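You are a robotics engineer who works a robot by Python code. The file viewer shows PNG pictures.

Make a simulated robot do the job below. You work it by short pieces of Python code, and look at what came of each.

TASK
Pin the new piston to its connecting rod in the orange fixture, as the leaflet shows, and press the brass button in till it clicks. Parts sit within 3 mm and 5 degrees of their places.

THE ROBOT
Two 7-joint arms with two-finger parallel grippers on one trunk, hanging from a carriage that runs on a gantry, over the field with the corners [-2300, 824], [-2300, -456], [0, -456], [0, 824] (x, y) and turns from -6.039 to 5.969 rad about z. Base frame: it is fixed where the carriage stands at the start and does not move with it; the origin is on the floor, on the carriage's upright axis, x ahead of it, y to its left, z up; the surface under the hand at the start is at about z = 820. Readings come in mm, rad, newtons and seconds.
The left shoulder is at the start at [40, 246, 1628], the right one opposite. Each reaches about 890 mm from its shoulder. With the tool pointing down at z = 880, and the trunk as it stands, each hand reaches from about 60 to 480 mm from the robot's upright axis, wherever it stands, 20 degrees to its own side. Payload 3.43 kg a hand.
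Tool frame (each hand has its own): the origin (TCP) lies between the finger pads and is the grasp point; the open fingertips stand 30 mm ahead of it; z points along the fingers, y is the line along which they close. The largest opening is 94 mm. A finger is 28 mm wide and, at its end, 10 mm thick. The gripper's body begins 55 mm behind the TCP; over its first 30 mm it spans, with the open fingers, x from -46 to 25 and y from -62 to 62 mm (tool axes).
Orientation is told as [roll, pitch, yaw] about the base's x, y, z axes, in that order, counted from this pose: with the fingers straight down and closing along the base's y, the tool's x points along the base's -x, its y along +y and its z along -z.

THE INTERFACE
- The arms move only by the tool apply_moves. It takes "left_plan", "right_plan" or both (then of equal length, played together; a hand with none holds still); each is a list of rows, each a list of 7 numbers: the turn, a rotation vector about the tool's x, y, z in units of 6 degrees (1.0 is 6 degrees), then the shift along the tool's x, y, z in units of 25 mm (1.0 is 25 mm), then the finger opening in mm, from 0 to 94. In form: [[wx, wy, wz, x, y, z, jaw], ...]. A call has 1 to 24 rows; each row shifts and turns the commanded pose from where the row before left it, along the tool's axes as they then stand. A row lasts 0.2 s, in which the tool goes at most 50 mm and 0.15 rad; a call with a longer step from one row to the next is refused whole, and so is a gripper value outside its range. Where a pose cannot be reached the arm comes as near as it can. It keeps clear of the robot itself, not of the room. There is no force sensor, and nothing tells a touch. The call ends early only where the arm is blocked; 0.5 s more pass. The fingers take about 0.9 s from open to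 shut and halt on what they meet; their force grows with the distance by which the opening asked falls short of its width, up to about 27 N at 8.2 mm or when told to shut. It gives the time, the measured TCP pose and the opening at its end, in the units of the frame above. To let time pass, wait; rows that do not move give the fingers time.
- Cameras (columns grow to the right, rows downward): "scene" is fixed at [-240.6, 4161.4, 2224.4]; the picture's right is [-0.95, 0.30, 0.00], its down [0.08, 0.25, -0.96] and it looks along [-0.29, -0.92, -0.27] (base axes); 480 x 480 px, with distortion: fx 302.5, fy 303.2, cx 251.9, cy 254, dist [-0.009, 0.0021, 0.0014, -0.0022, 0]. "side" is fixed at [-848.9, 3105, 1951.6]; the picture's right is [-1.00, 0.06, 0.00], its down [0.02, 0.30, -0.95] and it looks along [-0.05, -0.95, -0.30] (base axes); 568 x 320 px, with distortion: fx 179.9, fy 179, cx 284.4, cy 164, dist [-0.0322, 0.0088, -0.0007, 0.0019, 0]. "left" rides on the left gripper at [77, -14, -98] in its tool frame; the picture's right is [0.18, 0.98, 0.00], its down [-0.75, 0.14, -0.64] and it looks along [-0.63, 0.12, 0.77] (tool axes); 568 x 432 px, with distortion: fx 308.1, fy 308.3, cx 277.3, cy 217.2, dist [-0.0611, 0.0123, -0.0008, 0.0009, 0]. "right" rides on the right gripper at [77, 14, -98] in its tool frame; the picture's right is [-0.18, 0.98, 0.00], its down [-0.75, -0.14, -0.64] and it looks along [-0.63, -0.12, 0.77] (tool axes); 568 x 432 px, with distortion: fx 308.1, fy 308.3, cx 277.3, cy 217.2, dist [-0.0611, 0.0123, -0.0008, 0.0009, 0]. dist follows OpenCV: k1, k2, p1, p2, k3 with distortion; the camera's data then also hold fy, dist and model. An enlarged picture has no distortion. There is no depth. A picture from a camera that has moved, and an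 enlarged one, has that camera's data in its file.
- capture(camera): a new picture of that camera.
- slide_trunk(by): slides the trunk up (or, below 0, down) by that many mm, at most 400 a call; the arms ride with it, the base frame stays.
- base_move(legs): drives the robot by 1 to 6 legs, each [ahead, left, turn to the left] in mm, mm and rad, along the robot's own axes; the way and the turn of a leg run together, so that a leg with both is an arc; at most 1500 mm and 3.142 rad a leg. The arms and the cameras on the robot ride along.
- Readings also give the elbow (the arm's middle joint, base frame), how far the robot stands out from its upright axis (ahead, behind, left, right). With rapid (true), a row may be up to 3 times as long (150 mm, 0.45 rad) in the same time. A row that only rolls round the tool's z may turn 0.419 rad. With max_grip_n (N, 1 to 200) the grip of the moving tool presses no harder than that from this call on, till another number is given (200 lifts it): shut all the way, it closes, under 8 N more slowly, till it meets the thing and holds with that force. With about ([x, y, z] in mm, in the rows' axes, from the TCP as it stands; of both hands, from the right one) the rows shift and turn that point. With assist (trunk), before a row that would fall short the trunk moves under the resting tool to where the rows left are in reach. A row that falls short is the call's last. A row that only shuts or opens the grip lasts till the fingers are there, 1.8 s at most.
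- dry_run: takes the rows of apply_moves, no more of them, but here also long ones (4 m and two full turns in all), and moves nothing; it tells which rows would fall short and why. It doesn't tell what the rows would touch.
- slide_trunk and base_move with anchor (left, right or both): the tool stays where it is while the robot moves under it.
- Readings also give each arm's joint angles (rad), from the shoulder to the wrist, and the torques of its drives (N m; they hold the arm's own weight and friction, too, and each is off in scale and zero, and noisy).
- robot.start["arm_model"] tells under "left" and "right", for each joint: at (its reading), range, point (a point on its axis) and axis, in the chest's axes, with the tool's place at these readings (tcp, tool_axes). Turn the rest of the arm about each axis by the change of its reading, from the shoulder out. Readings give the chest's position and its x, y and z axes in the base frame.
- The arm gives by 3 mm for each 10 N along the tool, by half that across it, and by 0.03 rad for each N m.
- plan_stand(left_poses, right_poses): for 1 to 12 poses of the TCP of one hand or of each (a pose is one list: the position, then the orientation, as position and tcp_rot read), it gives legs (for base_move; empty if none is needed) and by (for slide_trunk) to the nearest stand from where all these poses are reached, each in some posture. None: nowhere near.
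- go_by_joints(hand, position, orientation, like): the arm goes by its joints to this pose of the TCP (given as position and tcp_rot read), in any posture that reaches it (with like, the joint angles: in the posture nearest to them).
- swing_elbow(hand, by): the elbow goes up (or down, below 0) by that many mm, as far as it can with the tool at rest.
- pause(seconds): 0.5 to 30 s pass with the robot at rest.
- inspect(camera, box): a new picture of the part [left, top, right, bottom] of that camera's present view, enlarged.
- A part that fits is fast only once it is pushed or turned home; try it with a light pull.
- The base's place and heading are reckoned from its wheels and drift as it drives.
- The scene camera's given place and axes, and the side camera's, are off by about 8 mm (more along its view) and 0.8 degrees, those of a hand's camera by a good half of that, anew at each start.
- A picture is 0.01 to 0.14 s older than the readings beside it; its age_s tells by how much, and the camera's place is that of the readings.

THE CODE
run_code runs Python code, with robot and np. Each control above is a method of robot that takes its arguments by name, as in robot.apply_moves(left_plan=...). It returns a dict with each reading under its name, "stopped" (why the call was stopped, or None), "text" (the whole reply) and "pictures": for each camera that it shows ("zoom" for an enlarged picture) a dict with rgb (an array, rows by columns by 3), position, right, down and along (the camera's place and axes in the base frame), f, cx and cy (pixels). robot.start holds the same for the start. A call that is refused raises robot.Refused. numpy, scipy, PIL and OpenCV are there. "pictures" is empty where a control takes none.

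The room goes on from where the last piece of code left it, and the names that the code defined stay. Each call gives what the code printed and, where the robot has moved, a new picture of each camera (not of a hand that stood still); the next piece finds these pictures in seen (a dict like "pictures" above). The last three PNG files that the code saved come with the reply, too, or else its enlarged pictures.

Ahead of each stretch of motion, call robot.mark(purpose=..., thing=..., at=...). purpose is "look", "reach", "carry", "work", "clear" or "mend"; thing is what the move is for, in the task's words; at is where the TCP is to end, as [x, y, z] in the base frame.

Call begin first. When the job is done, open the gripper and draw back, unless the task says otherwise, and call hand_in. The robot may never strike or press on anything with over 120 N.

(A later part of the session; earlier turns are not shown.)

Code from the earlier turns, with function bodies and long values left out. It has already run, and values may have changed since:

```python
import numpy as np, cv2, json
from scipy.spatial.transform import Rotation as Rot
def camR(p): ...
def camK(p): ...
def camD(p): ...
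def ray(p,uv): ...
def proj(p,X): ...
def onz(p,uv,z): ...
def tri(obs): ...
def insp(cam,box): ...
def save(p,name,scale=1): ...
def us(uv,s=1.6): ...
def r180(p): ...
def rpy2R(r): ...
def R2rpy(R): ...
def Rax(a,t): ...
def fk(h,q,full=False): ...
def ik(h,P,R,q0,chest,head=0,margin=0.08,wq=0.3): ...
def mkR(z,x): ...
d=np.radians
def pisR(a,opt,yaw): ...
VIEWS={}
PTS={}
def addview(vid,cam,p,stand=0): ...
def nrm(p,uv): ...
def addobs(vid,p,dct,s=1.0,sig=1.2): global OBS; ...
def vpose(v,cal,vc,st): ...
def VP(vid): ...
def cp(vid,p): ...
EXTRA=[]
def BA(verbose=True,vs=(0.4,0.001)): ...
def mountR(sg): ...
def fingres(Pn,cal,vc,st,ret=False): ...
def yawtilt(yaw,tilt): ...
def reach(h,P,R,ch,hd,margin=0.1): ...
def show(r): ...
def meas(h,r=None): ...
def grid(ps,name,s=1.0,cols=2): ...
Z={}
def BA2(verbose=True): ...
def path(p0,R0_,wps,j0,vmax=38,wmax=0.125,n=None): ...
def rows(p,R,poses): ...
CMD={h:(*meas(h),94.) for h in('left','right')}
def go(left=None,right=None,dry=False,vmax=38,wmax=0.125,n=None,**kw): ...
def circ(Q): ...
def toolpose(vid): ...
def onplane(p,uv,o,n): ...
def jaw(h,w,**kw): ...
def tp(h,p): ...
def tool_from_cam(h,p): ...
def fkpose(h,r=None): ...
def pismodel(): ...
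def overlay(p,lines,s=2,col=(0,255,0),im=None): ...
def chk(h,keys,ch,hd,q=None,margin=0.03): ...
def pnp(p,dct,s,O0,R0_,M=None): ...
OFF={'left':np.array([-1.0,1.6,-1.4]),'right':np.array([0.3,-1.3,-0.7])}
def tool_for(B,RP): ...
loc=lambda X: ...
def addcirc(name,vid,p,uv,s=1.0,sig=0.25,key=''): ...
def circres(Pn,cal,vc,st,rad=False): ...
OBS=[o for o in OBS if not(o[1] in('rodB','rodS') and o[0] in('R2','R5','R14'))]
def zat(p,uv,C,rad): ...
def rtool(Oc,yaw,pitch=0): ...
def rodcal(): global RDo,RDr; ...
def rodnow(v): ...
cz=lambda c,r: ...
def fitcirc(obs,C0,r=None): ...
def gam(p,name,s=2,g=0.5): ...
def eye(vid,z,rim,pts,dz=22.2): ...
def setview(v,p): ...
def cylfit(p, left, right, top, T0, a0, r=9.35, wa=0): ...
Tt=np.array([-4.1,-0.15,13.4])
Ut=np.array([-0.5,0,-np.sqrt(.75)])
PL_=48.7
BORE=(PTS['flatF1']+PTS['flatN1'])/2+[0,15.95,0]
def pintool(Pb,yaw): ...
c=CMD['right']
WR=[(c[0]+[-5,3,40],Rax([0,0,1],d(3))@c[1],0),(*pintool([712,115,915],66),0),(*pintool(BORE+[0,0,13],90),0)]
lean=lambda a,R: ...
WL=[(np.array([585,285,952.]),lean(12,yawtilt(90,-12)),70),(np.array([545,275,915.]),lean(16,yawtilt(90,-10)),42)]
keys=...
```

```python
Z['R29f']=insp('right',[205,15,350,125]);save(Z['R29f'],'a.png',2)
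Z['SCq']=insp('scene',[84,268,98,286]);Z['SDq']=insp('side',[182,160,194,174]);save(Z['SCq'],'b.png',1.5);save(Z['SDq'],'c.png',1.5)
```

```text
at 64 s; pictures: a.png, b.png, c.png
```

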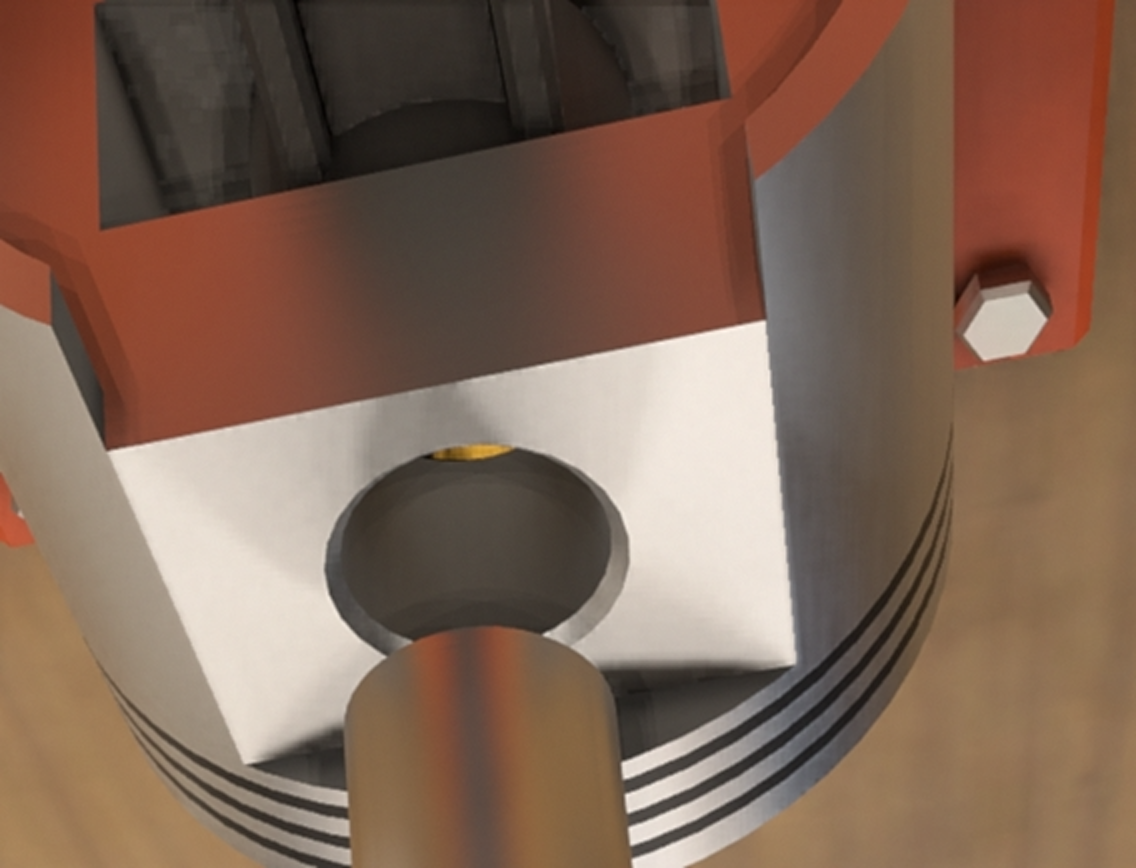

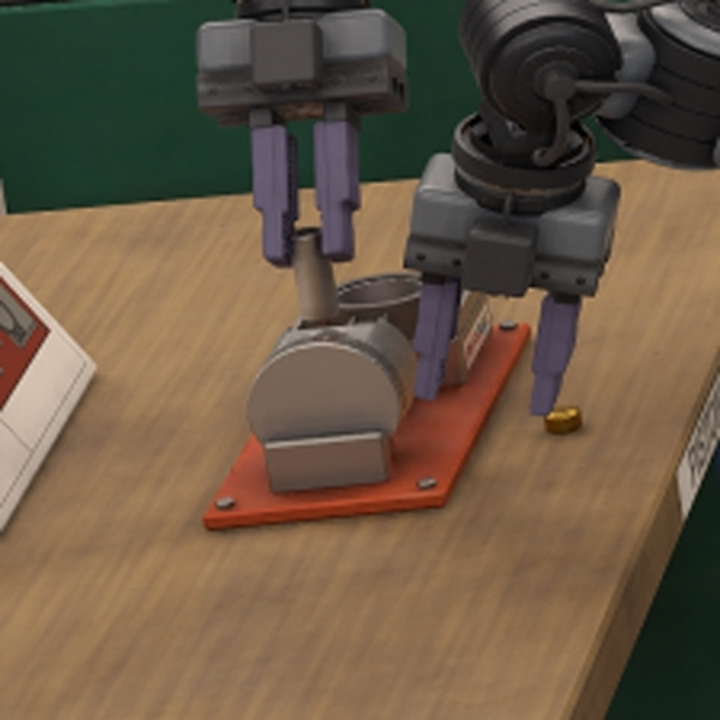

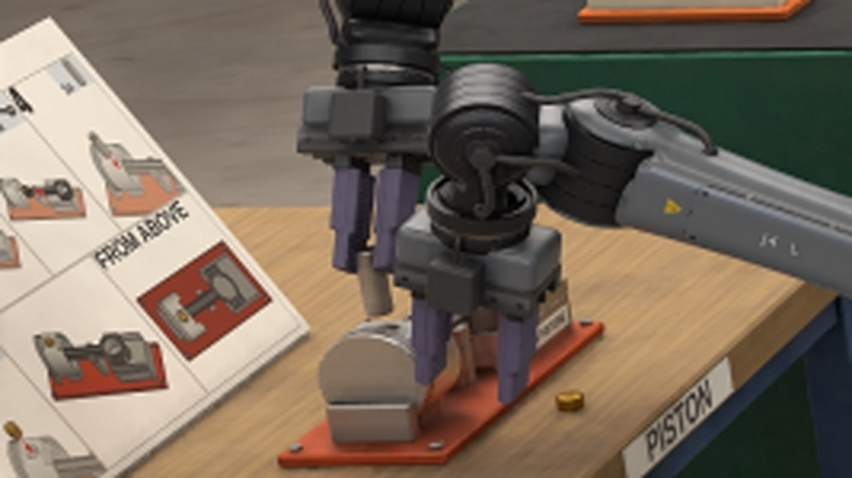

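```python
addobs('R29',Z['R29f'],{'flatF1':(107,450),'flatN1':(766,320),'flatF2':(246,765),'slotT':(101,230),'boltNR':(1002,326)},2,1.0);BA2(False)
pt,Rt=toolpose('R29');print(pt-CMD['right'][0],np.degrees(Rot.from_matrix(Rt@CMD['right'][1].T).as_rotvec()))
p=cp('R29',Z['R29f']);zf=PTS['flatF1'][2]
bc,br,be=circ(onz(p,us([(326,572),(475,444),(630,545),(360,492),(585,470),(355,635),(600,615),(410,458),(540,451)],2),zf));print('bore',bc,br,be,zf)
T_,U_,e_=cylfit(tp('right',Z['R29p']),us([(402,130),(409,260),(417,400)],2),us([(623,120),(632,220),(641,325)],2),us((554.5,652),2),Tt,Ut,r=9.37,wa=30);print('in tool',T_,U_,e_)
for T,U in((T_,U_),(Tt,Ut)):
    Tw=pt+Rt@T;Uw=Rt@U;print('bottom',Tw-PL_*Uw-[*bc,zf],'top',Tw-[*bc,zf])
Tw=pt+Rt@T_;Uw=Rt@U_
save(overlay(cp('R29',Z['R29p']),[cz(Tw-(PL_-1.3)*Uw,9.37),cz(Tw-1.3*Uw,9.37),cz([*bc,zf],10.85)],2),'a.png')
```

```text
[ 1.14 -1.69  0.28] [-0.02 -0.01  0.03]
bore [639.84 203.32] 10.864878643367655 0.13492316928708403 904.3690719804272
in tool [-3.62 -0.02 12.47] [-0.5  -0.01 -0.87] 0.2873449089284503
bottom [ 0.87 -0.53 14.09] top [ 1.27 -0.57 62.78]
bottom [ 1.4   0.29 13.52] top [ 1.4   0.31 62.22]
at 64 s; pictures: a.png
```

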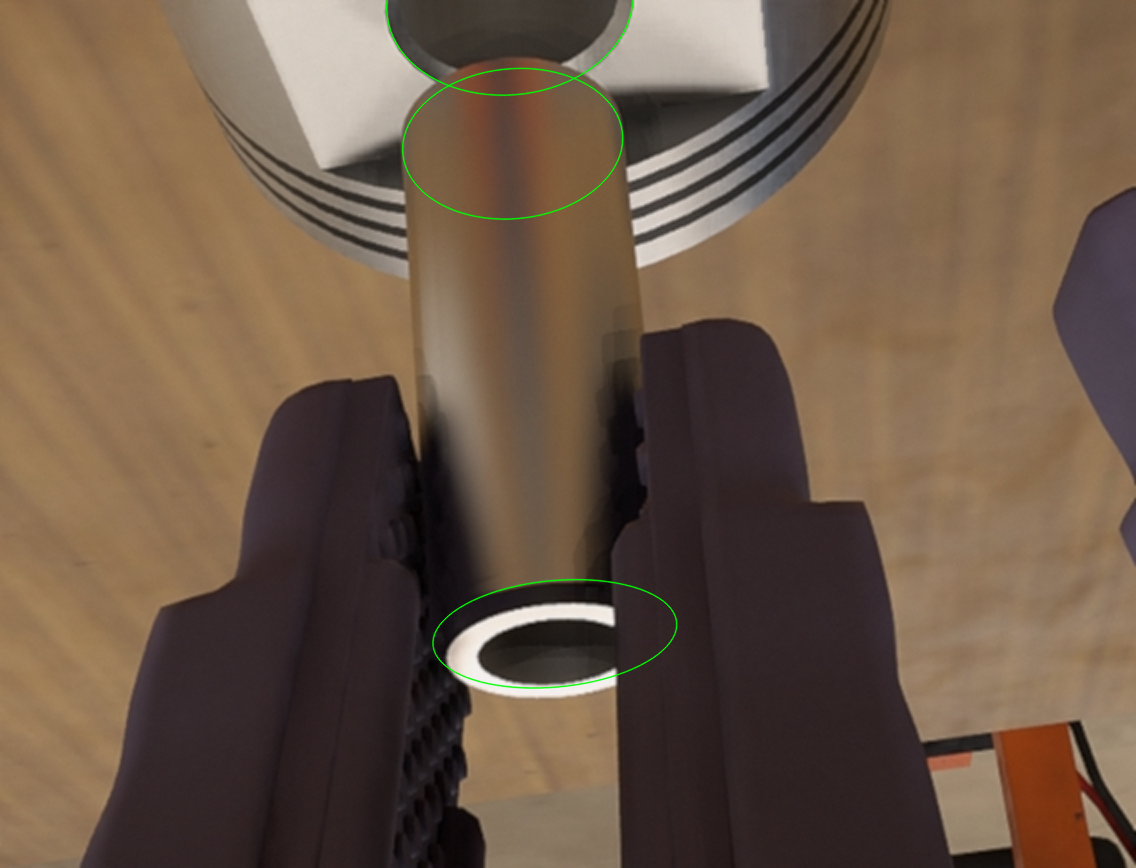

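```python
c=CMD['right'];r=go(right=[(c[0]+[-1.0,0.1,-6],c[1],0),(c[0]+[-1.0,0.1,-11.5],c[1],0)],n=4);print(r['right_joint torques'])
Z['R30f']=insp('right',[205,35,350,145]);setview('R30',Z['R30f']);save(Z['R30f'],'a.png',2)
```

```text
rows 4 max step [(np.float64(4.4), np.float64(0.0))]
t 65.1 stopped None base [-4.9, 43.8, 0.162] chest [-2.4, 42.0, 1233.3]
  left [542.6, 275.7, 911.8] [-16.33   9.91  87.09] jaw 42.5 q [0.417, -0.145, -0.099, 1.674, 0.347, -1.847, 1.201] elb [168.1, 265.2, 939.7]
  right [639.5, 193.1, 964.8] [  0.   -30.02  89.95] jaw 17.8 q [1.445, -0.049, -1.285, 0.518, -1.269, 0.091, 0.675] elb [399.7, -94.3, 1200.8]
  err right [ 0.54 -2.07  0.43] [ 0.02 -0.   -0.05]
[24.12, 0.97, 5.69, 2.36, 0.81, 0.42, 0.13]
at 65 s; pictures: scene, right, left, side, a.png
```

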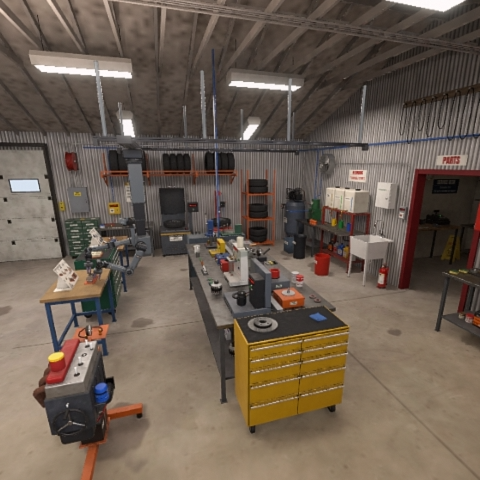

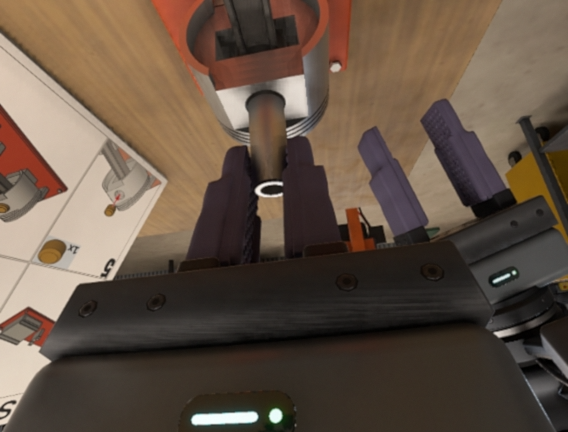

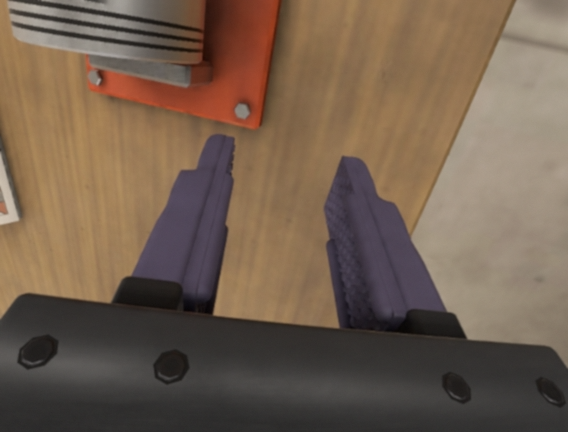

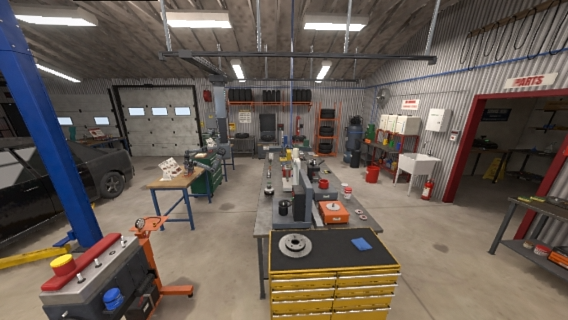

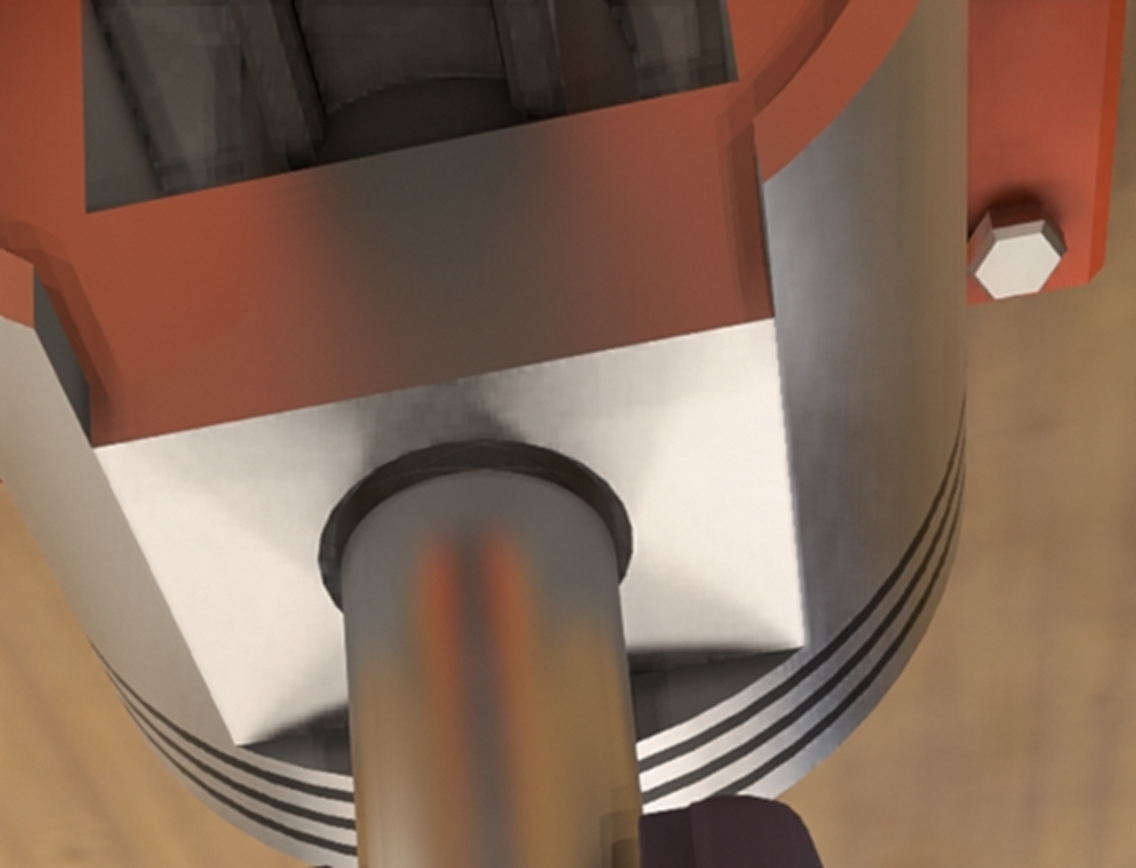

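```python
addobs('R30',Z['R30f'],{'flatF1':(93,447),'flatN1':(774,317),'flatF2':(235,746),'slotT':(87,213),'boltNR':(1016,264)},2,1.0);BA2(False)
pt,Rt=toolpose('R30');print(pt-CMD['right'][0])
p=cp('R30',Z['R30f']);zf=PTS['flatF1'][2]
bc,br,be=circ(onz(p,us([(319,565),(478,438),(633,540),(352,487),(588,465),(338,607),(621,581),(410,451),(540,445)],2),zf));print('bore',bc,br,be,zf)
for T,U in((T_,U_),(Tt,Ut)):
    Tw=pt+Rt@T;Uw=Rt@U;print('bottom',Tw-PL_*Uw-[*bc,zf])
print('finger corner',pt+Rt@[13.6,0,28.5]-[*bc,zf])
```

```text
[ 0.89 -2.3  -0.41]
bore [639.75 203.35] 10.884834041636044 0.032709163495520444 904.2815351917296
bottom [-0.21 -1.08  1.98]
bottom [ 0.33 -0.26  1.42]
finger corner [ 0.14 -8.03 28.19]
at 65 s; pictures: none, as the robot has not moved
```

```python
robot.mark(purpose='work',thing='piston pin',at=[639.8,193.5,938.5])
c=CMD['right'];ps=[c[0]+[0,0.55,z] for z in(-1.5,-4.5,-9,-14,-18.5,-21.5,-24,-26)]
r=show(robot.apply_moves(right_plan=rows(c[0],c[1],[(p,c[1],0) for p in ps])));CMD['right']=(ps[-1],c[1],0.);print(r['right_joint torques'],meas('right')[0]-ps[-1])
Z['R31f']=insp('right',[185,70,365,225]);setview('R31',Z['R31f']);save(Z['R31f'],'a.png',2)
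```

```text
t 67.0 stopped None base [-4.9, 43.9, 0.162] chest [-2.4, 42.1, 1233.3]
  left [542.7, 275.9, 911.8] [-16.33   9.91  87.09] jaw 42.5 q [0.417, -0.145, -0.099, 1.674, 0.347, -1.847, 1.201] elb [168.1, 265.2, 939.7]
  right [638.9, 193.9, 938.5] [  0.   -30.02  90.01] jaw 17.8 q [1.41, -0.063, -1.304, 0.485, -1.23, 0.098, 0.648] elb [398.9, -90.7, 1187.2]
[25.11, -0.52, 5.47, 2.36, 0.51, 0.47, 0.1] [-0.06 -1.82  0.13]
at 67 s; pictures: scene, right, side, a.png
```

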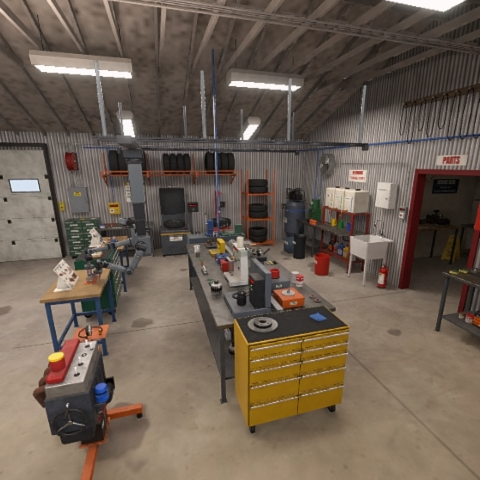

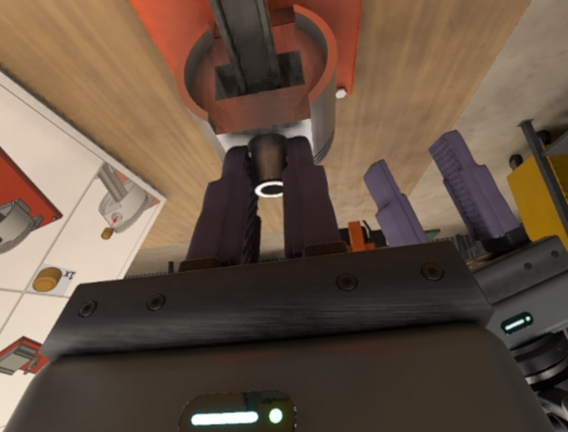

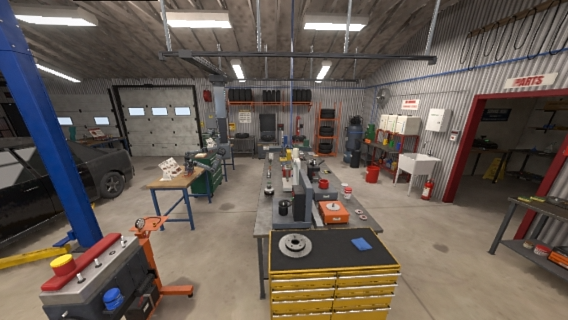

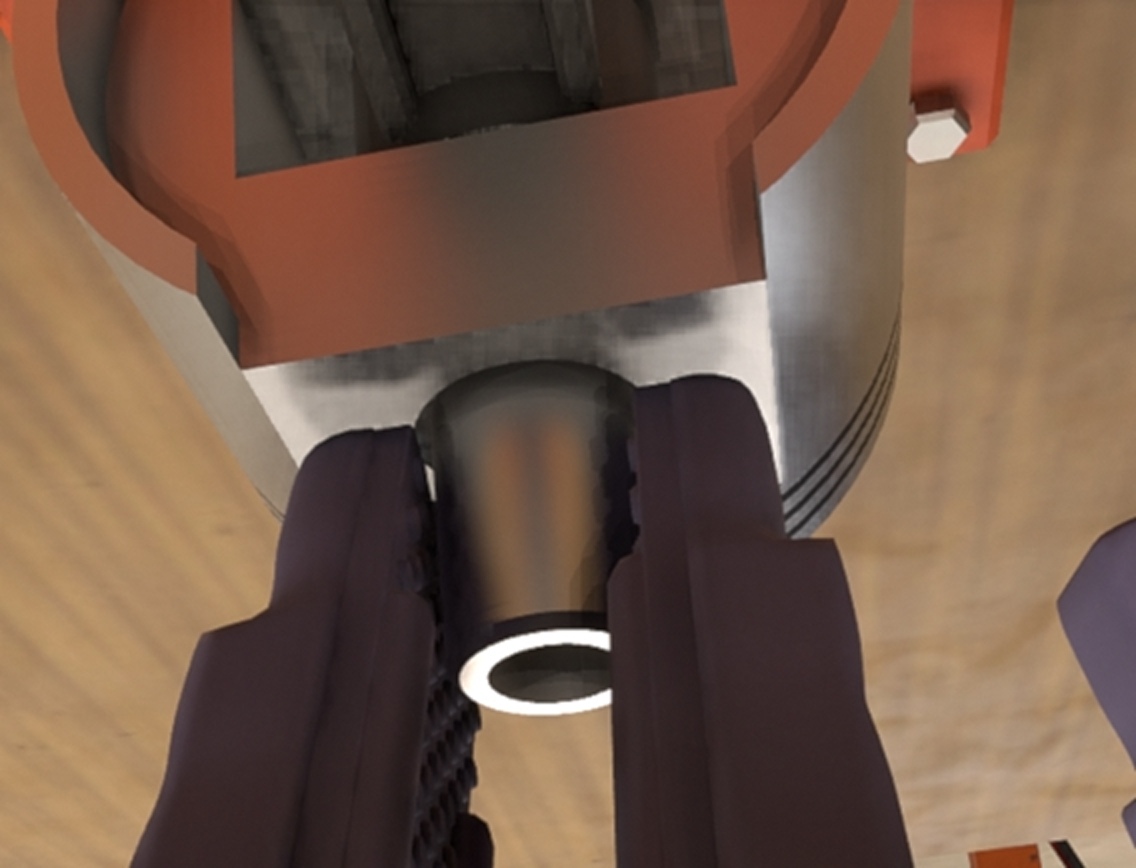

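```python
r=jaw('right',32)
Z['R32f']=insp('right',[185,70,365,225]);setview('R32',Z['R32f']);save(Z['R32f'],'a.png',2)
```

```text
t 68.1 stopped None base [-4.9, 43.8, 0.162] chest [-2.4, 42.0, 1233.4]
  left [542.7, 275.8, 911.8] [-16.33   9.91  87.09] jaw 42.5 q [0.417, -0.145, -0.099, 1.674, 0.347, -1.845, 1.201] elb [168.1, 265.2, 939.7]
  right [638.9, 193.9, 938.5] [  0.   -30.02  90.01] jaw 31.5 q [1.41, -0.063, -1.304, 0.485, -1.23, 0.098, 0.648] elb [398.9, -90.7, 1187.2]
at 68 s; pictures: scene, right, side, a.png
```

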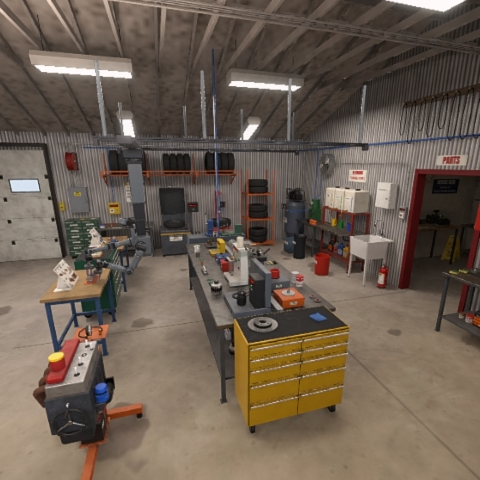

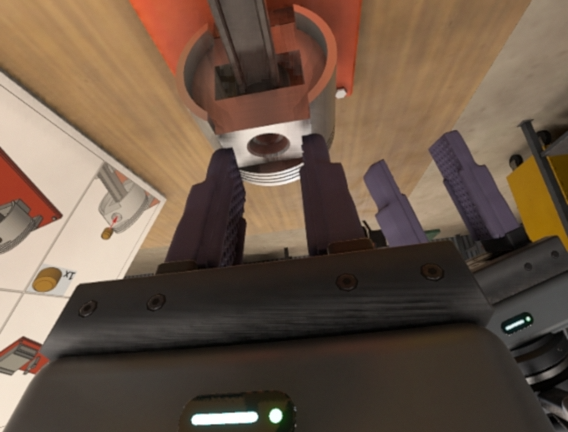

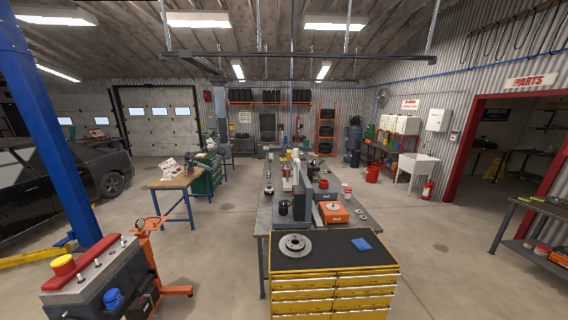

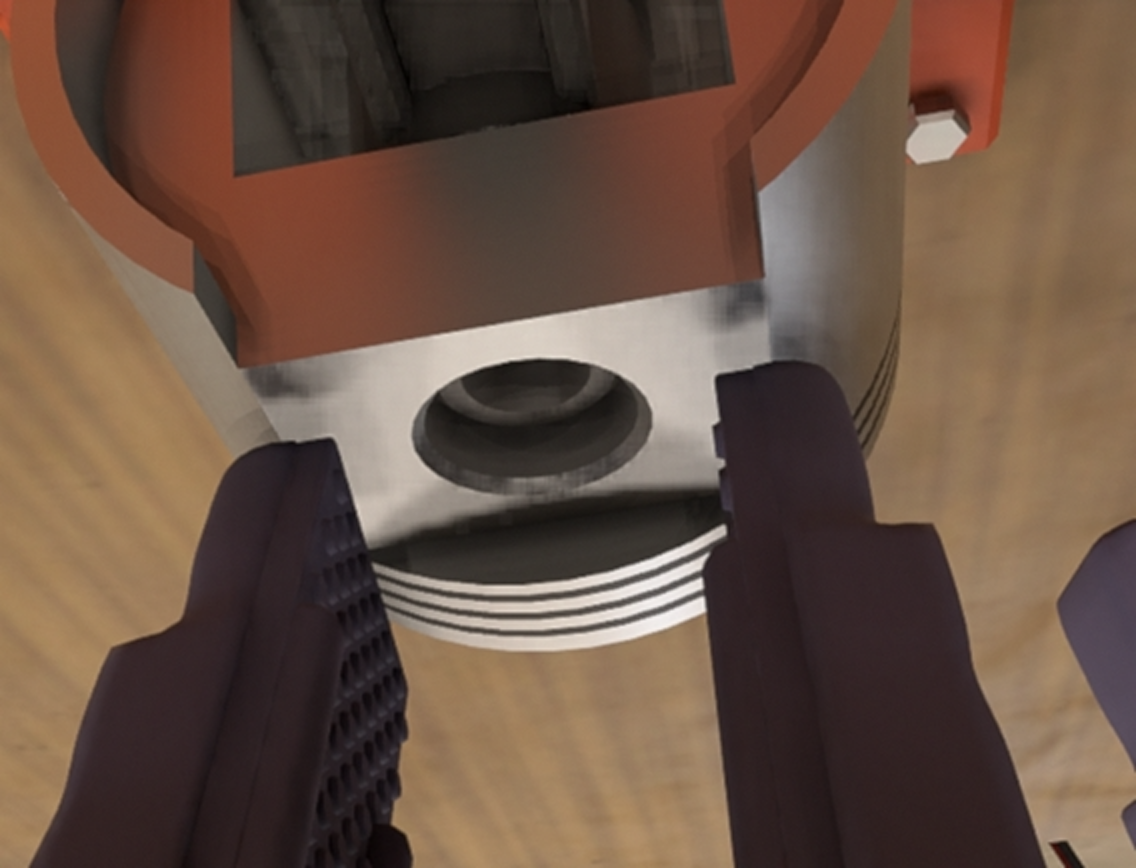

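```python
addobs('R32',Z['R32f'],{'boltNR':(936,141)},2,1.0)
p=cp('R32',Z['R32f']);o_,R_=pnp(p,{'a':(238,368),'b':(765,277),'c':(234,176),'d':(735,83)},2,BORE,np.eye(3),M={'a':[21.95,-15.95,0],'b':[-21.95,-15.95,0],'c':[21.87,-15.95,-19.78],'d':[-21.87,-15.95,-19.78]})
OBS=[o for o in OBS if o[0]!='R32'];VIEWS.pop('R32');VIEWS.pop('R31')
b_=onz(p,us([(413,432),(540,358),(652,420),(530,496),(450,380),(620,378),(450,476),(620,468)],2),o_[2]);c_,r_,_=circ(b_);print(c_,r_)
print('pin top depth',zat(p,us([(535,426),(470,417),(595,405)],2),np.r_[c_,o_[2]],8.05))
bt=PTS['btn']
for v,z,s,top,sh,bot in(('L14',Z['L14b'],1,[(243,215),(330,125),(385,190),(295,289)],[(206,235),(325,87),(409,185),(280,331),(235,140)],[(156,240),(225,342),(178,312)]),('L8',Z['L8f'],1.6,[(726,108),(760,87),(812,135),(785,152)],[(702,118),(820,155),(765,181)],[(659,175),(730,238),(690,222)])):
    p=cp(v,z);print(v,'top',circ(onz(p,us(top,s),bt[2])-bt),'shoulder',circ(onz(p,us(sh,s),bt[2]-2.3)-bt),zat(p,us(bot,s),bt,9.5))
```

```text
pnp rms px 0.09
[639.56 203.39] 10.811406208421879
pin top depth [[4.8, -5.8], [2.0, -5.8], [1.8, -5.7]]
L14 top (array([0.05, 0.12]), np.float64(6.300466964978187), np.float64(0.03687963161320148)) shoulder (array([-0.46, -0.03]), np.float64(9.296309033253758), np.float64(0.14299989428893298)) [[-10.7, -53.6], [-13.8, -19.3], [-10.8, -44.1]]
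L8 top (array([0.18, 0.21]), np.float64(6.735687361172301), np.float64(0.02477311897272958)) shoulder (array([-0.57,  0.57]), np.float64(9.329712840695558), np.float64(1.0255800994045674e-15)) [[-10.7, -15.5], [-11.2, -18.9], [-11.2, -21.2]]
at 68 s; pictures: none, as the robot has not moved
```

```python
robot.mark(purpose='clear',thing='piston pin',at=[685,5,975])
r=show(robot.slide_trunk(by=52,anchor='left'))
CMD['right']=(CMD['right'][0]+[0,0,52],CMD['right'][1],CMD['right'][2])
OFF['left']=np.array([-1.4,1.0,-1.6])
Rb=yawtilt(90,0);FZ=28.5
gb=np.r_[PTS['btn'][:2],PTS['btn'][2]-11.2+3.3]-Rb@[-1.5,0,FZ];print(gb)
WL=[(np.array([540,215,900.]),lean(6,yawtilt(90,-3)),40),(gb+[0,0,26]-OFF['left'],Rb,38)]
WR=[(np.array([660,100,990.]),yawtilt(95,30),50),(np.array([685,5,975.]),yawtilt(102,30),70)]
r=go(left=WL,right=WR,dry=True,vmax=26)
if 'every row' in r['text']:
    robot.mark(purpose='reach',thing='brass button',at=[float(v) for v in gb])
    r=go(left=WL,right=WR,vmax=26)
    Z['L33']=insp('left',[215,50,345,170]);setview('L33',Z['L33']);save(Z['L33'],'a.png',1.6)
```

```text
t 69.5 stopped None base [-4.9, 43.8, 0.162] chest [-2.8, 41.0, 1283.0]
  left [543.0, 275.1, 911.4] [-16.33   9.91  87.09] jaw 42.5 q [0.365, -0.173, -0.068, 1.604, 0.37, -1.724, 1.134] elb [155.8, 252.8, 984.9]
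  right [639.9, 193.4, 990.7] [  0.   -30.02  89.95] jaw 31.5 q [1.417, -0.056, -1.325, 0.504, -1.225, 0.113, 0.668] elb [397.1, -96.1, 1238.4]
[537.67 154.44 852.58]
rows 10 max step [(np.float64(14.8), np.float64(0.051)), (np.float64(23.1), np.float64(0.028))]
every row is in reach
rows 10 max step [(np.float64(14.8), np.float64(0.051)), (np.float64(23.1), np.float64(0.028))]
t 72.7 stopped None base [-4.9, 43.8, 0.162] chest [-1.3, 42.5, 1284.4]
  left [538.9, 153.1, 876.6] [ 0.06 -0.11 89.95] jaw 38.2 q [0.532, -0.175, -0.499, 1.255, 0.443, -1.829, 1.494] elb [200.5, 248.8, 1012.3]
  right [685.0, 2.9, 973.5] [  0.11 -30.19 101.7 ] jaw 70.4 q [1.524, 0.173, -1.908, 0.473, -1.162, 0.782, 0.398] elb [414.2, -171.1, 1258.8]
  err left [-0.17 -0.34 -3.58] [ 0.11  0.06 -0.05]
  err right [ 0.  -2.1 -1.5] [ 0.17  0.14 -0.24]
at 73 s; pictures: scene, right, left, side, a.png
```

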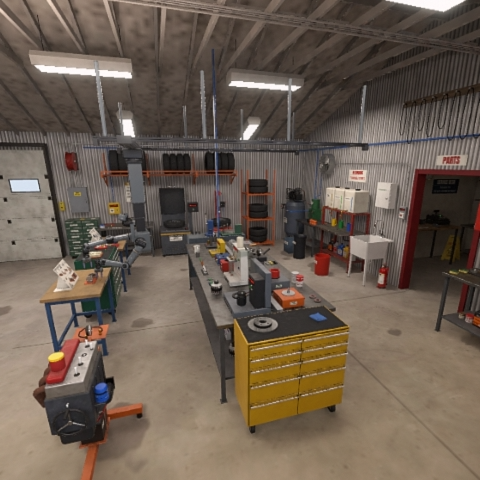

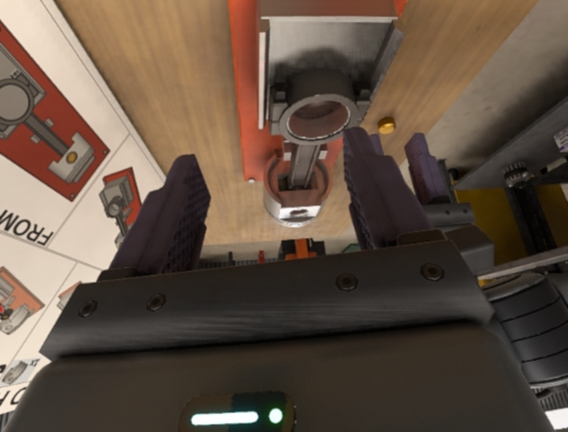

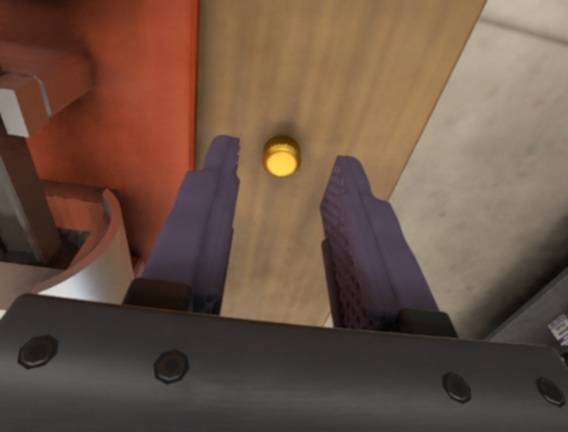

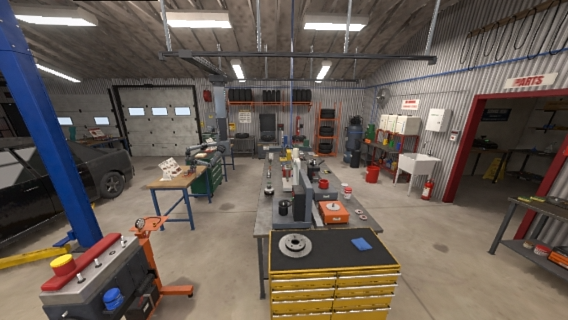

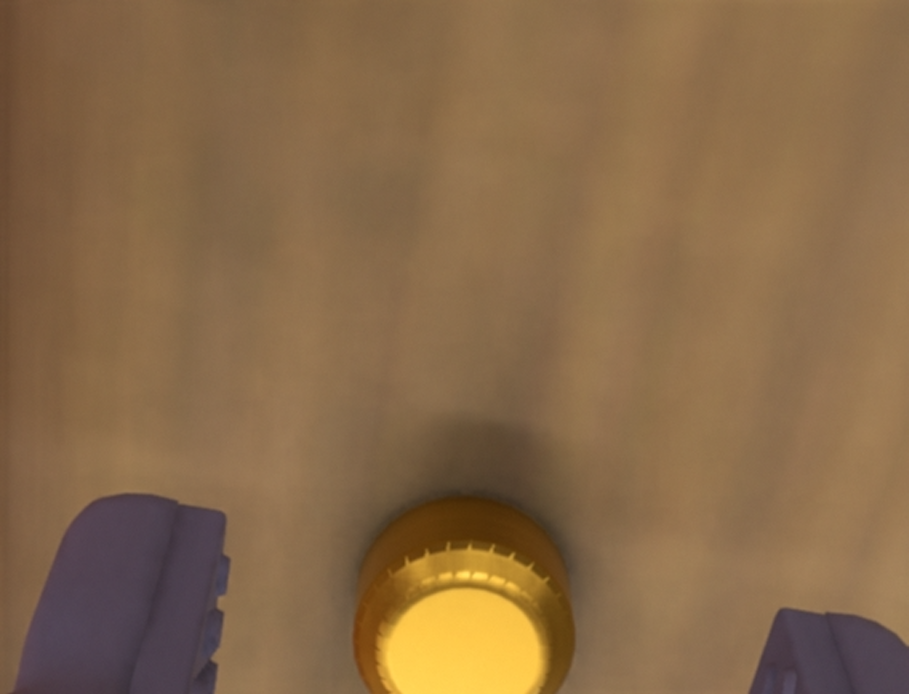

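```python
Z['L33b']=insp('left',[245,125,320,190]);Z['L33f']=insp('left',[0,60,100,145]);Z['R33b']=insp('right',[350,105,440,175]);Z['R33p']=insp('right',[240,165,335,235]);setview('R33',Z['R33b'])
grid([Z['L33b'],Z['L33f']],'a.png',1.6);grid([Z['R33b'],Z['R33p']],'b.png',1.6)
```

```text
at 73 s; pictures: a.png, b.png
```

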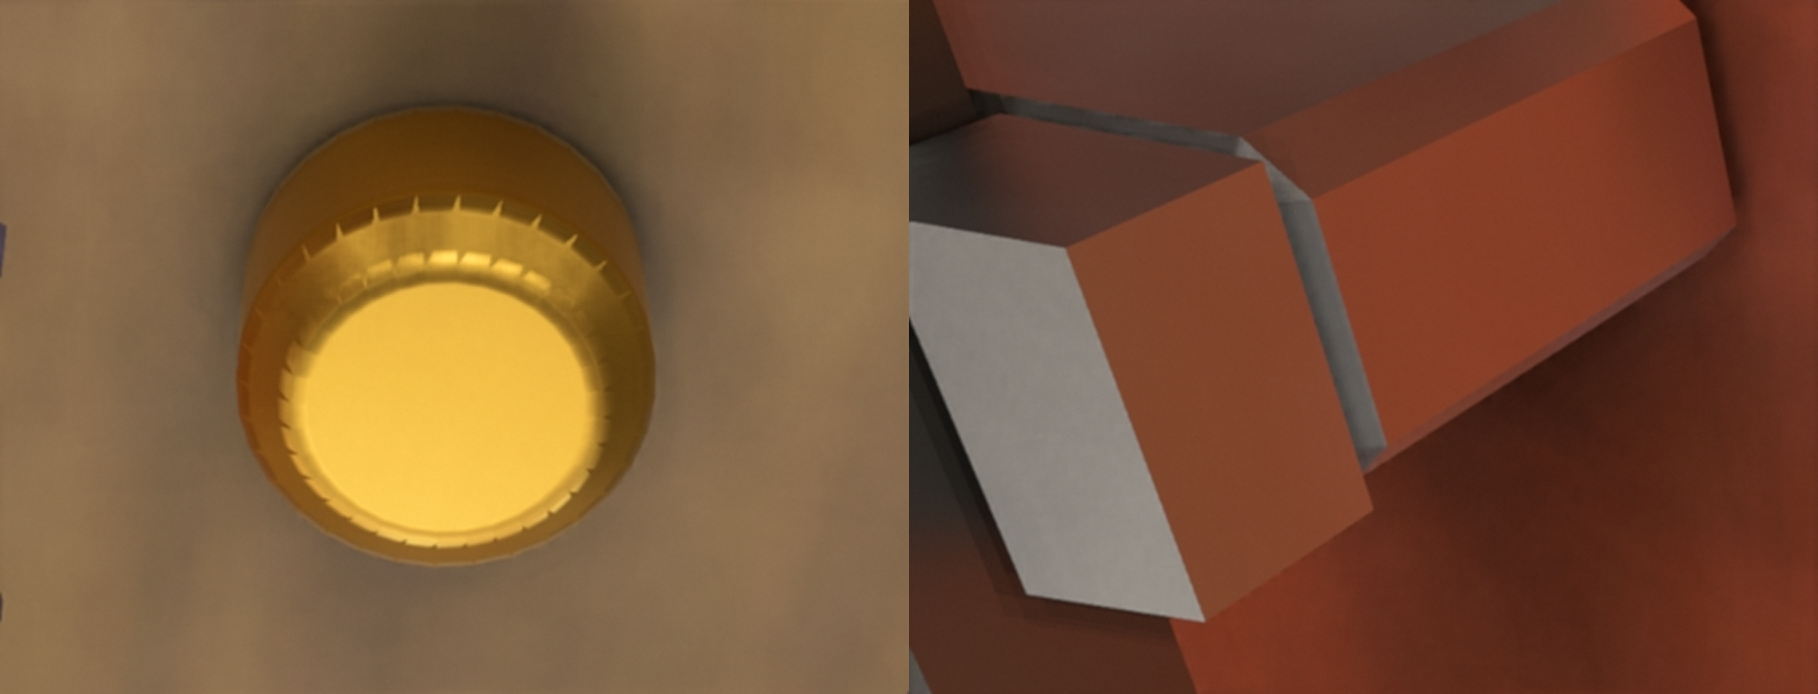

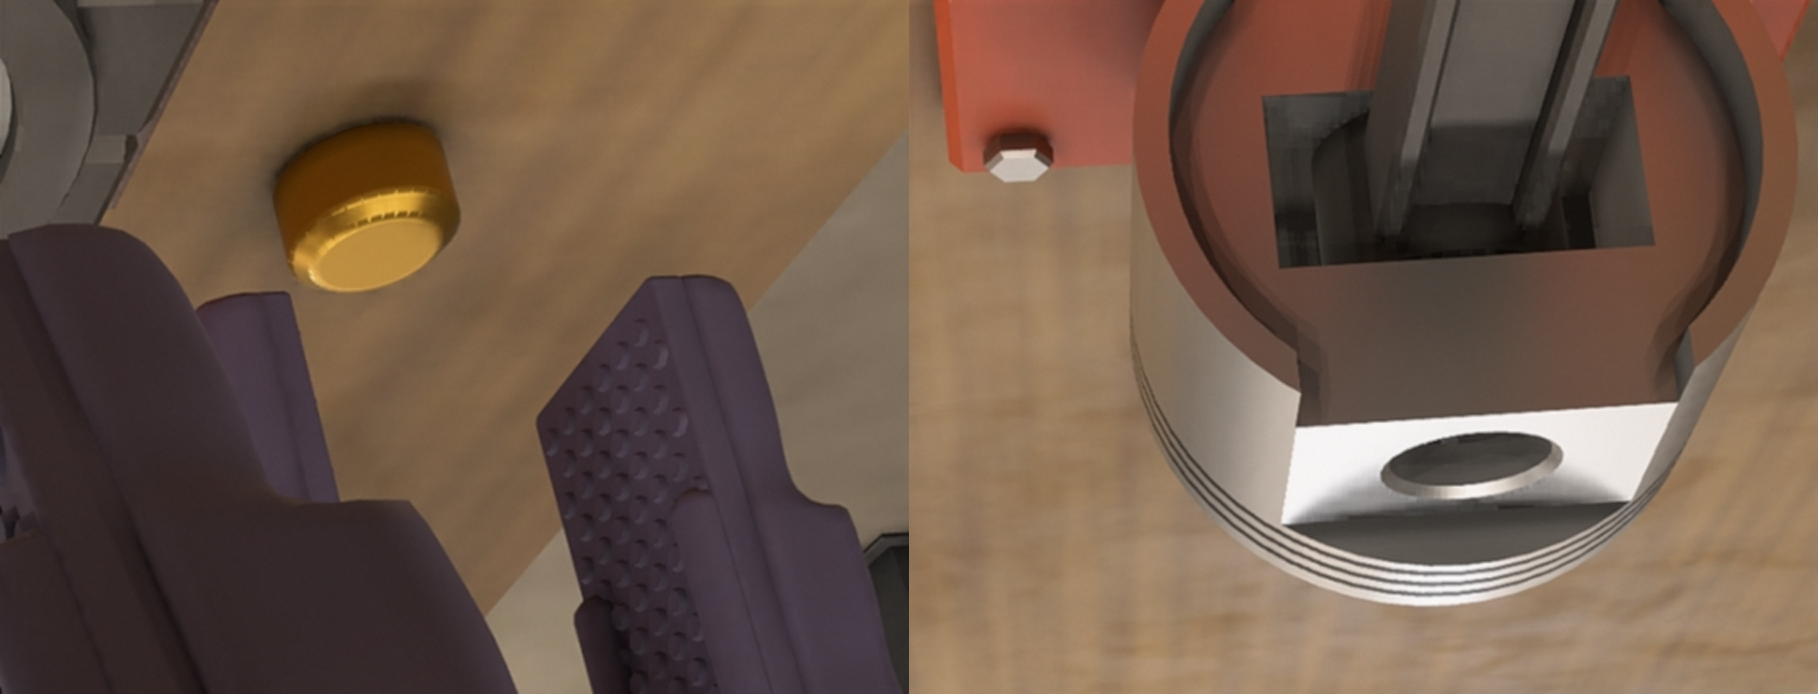

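```python
addobs('L33',Z['L33b'],{'btn':(446,404)},1.6,1.5);addobs('L33',Z['L33f'],{'fkNo':(296,622),'fkNi':(118,594)},1.6,2)
addobs('R33',Z['R33b'],{'btn':(376,255),'tipA':(291,293),'tipB':(651,277),'tipC':(537,418)},1.6,1.5);addobs('R33',Z['R33p'],{'boltFR':(109,166),'flatF1':(387,428),'flatN1':(768,402),'flatF2':(373,526),'slotT':(371,269),'slotB':(353,96)},1.6,1.5)
addobs('L33',Z['L33'],{'tipA':(226,512),'tipB':(779,607)},1.6,1.5)
EXTRA.append(lambda P,*a:np.array([P['tipA'][2]-P['tipB'][2],P['tipC'][2]-P['tipB'][2]])/0.2)
BA2(False);pt,Rt=toolpose('L33');print(pt,pt-CMD['left'][0])
for k in('tipA','tipB','tipC','btn'):print(k,PTS[k],Rt.T@(PTS[k]-pt))
p=cp('L33',Z['L33b']);bt=PTS['btn'];print(circ(onz(p,us([(236,375),(656,375),(446,567),(290,505),(600,510)]),bt[2]-2.6)-bt),zat(p,us([(446,106),(330,135),(560,137)]),bt,9.4))
```

```text
[538.11 152.45 876.75] [-0.96 -0.99 -3.43]
tipA [557.78 138.85 848.19] [ 13.57 -19.8   28.49]
tipB [517.79 139.08 848.17] [13.49 20.2  28.61]
tipC [517.9  165.86 848.17] [-13.29  20.19  28.65]
btn [537.62 155.93 831.95] [-3.42  0.39 44.81]
(array([-0.24,  0.66]), np.float64(9.544111282135175), np.float64(0.05532032107641215)) [[-10.4, -51.1], [-10.7, -42.8], [-10.6, -40.7]]
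at 73 s; pictures: none, as the robot has not moved
```

```python
c=CMD['left'];r=go(left=[(c[0]+[-0.45,1.9,-23.8],c[1],31)],vmax=10)
Z['L34']=insp('left',[215,125,355,245]);setview('L34',Z['L34']);Z['R34b']=insp('right',[350,95,440,165]);grid([Z['L34'],Z['R34b']],'a.png',1.6)
```

```text
rows 5 max step [(np.float64(6.6), np.float64(0.0))]
t 74.0 stopped None base [-4.9, 43.8, 0.162] chest [-1.3, 42.5, 1284.4]
  left [537.0, 156.4, 853.1] [-0.34  0.   89.84] jaw 31.3 q [0.506, -0.182, -0.476, 1.22, 0.44, -1.763, 1.478] elb [190.6, 243.1, 1007.3]
  right [685.0, 2.8, 973.5] [  0.11 -30.19 101.7 ] jaw 70.4 q [1.524, 0.175, -1.908, 0.473, -1.162, 0.782, 0.398] elb [414.2, -171.1, 1258.8]
  err left [-1.62  1.06 -3.28] [-0.   -0.34 -0.16]
at 74 s; pictures: scene, left, side, a.png
```

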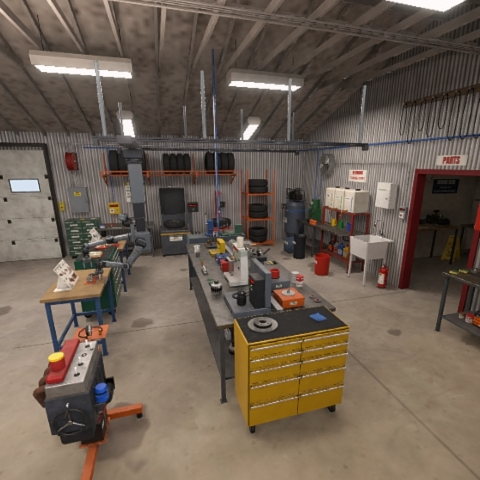

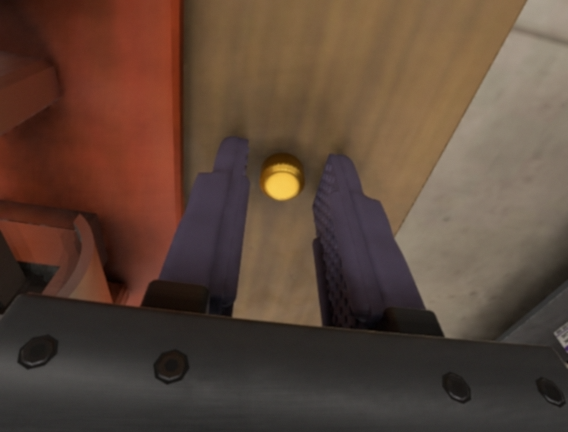

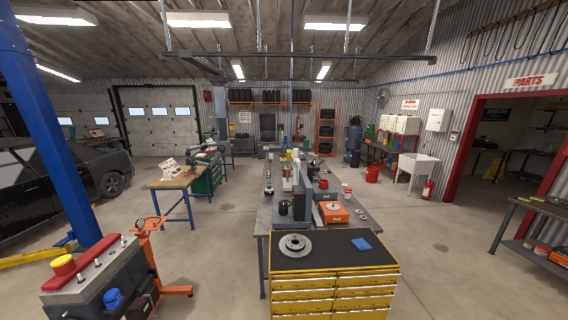

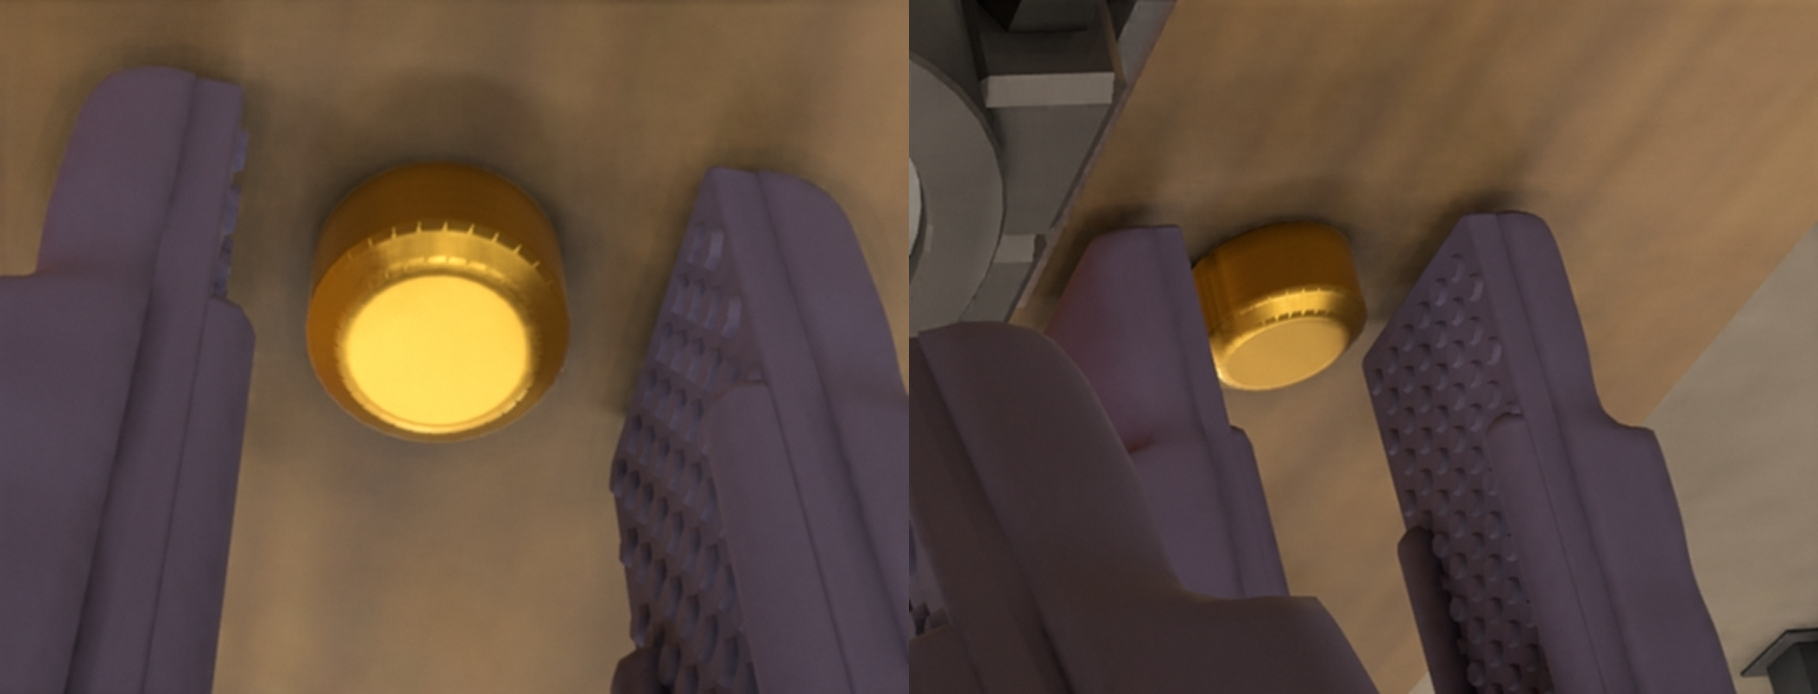

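```python
addobs('L34',Z['L34'],{'btn':(438,349),'tipA2':(241,85),'tipB2':(710,167),'tipC2':(610,488)},1.6,1.5)
addobs('R33',Z['R34b'],{'tipA2':(271,226),'tipB2':(557,214),'tipC2':(454,359)},1.6,1.5)
EXTRA.append(lambda P,*a:np.array([P['tipA2'][2]-P['tipB2'][2],P['tipC2'][2]-P['tipB2'][2]])/0.2)
BA2(False);pt,Rt=toolpose('L34');print(pt,pt-CMD['left'][0])
for k in('tipA2','tipB2','tipC2','btn'):print(k,PTS[k],Rt.T@(PTS[k]-pt))
BT=Rt.T@(PTS['btn']-pt);h_=PTS['tipB2'][2]-(PTS['btn'][2]-11);print('tips above bottom',h_)
if 2.2<h_<4.6:
    r=jaw('left',0)
    Z['L35']=insp('left',[215,125,355,245])
    robot.mark(purpose='carry',thing='brass button',at=[639.6,202,934])
    c=CMD['left'];r=go(left=[(c[0]+[2,1,20],c[1],0)],n=3)
    Z['L36']=insp('left',[215,125,355,245]);grid([Z['L35'],Z['L36']],'a.png',1.6)
```

```text
[537.35 155.63 853.04] [-1.27  0.29 -3.34]
tipA2 [553.92 142.03 824.47] [ 13.45 -16.49  28.69]
tipB2 [520.73 142.28 824.39] [13.37 16.71 28.59]
tipC2 [520.43 171.08 824.3 ] [-15.43  17.16  28.61]
btn [537.71 155.92 831.97] [-0.34 -0.25 21.07]
tips above bottom 3.4180443939346787
t 75.0 stopped None base [-4.9, 43.8, 0.162] chest [-1.3, 42.5, 1284.4]
  left [536.9, 156.4, 853.0] [-0.34  0.   89.84] jaw 17.3 q [0.506, -0.182, -0.476, 1.22, 0.44, -1.763, 1.478] elb [190.6, 243.1, 1007.3]
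  right [685.0, 2.8, 973.5] [  0.11 -30.19 101.7 ] jaw 70.4 q [1.524, 0.173, -1.908, 0.473, -1.162, 0.782, 0.398] elb [414.2, -171.1, 1258.8]
rows 3 max step [(np.float64(6.7), np.float64(0.0))]
t 75.9 stopped None base [-4.9, 43.8, 0.162] chest [-1.2, 42.6, 1284.4]
  left [539.6, 157.8, 872.8] [-0.34  0.   89.84] jaw 17.3 q [0.527, -0.173, -0.487, 1.251, 0.445, -1.812, 1.482] elb [197.8, 249.0, 1012.9]
  right [685.1, 2.9, 973.6] [  0.11 -30.19 101.7 ] jaw 70.4 q [1.524, 0.175, -1.908, 0.473, -1.162, 0.782, 0.398] elb [414.2, -171.1, 1258.8]
  err left [-1.02  1.46 -3.58] [-0.   -0.34 -0.16]
at 76 s; pictures: scene, left, side, a.png
```

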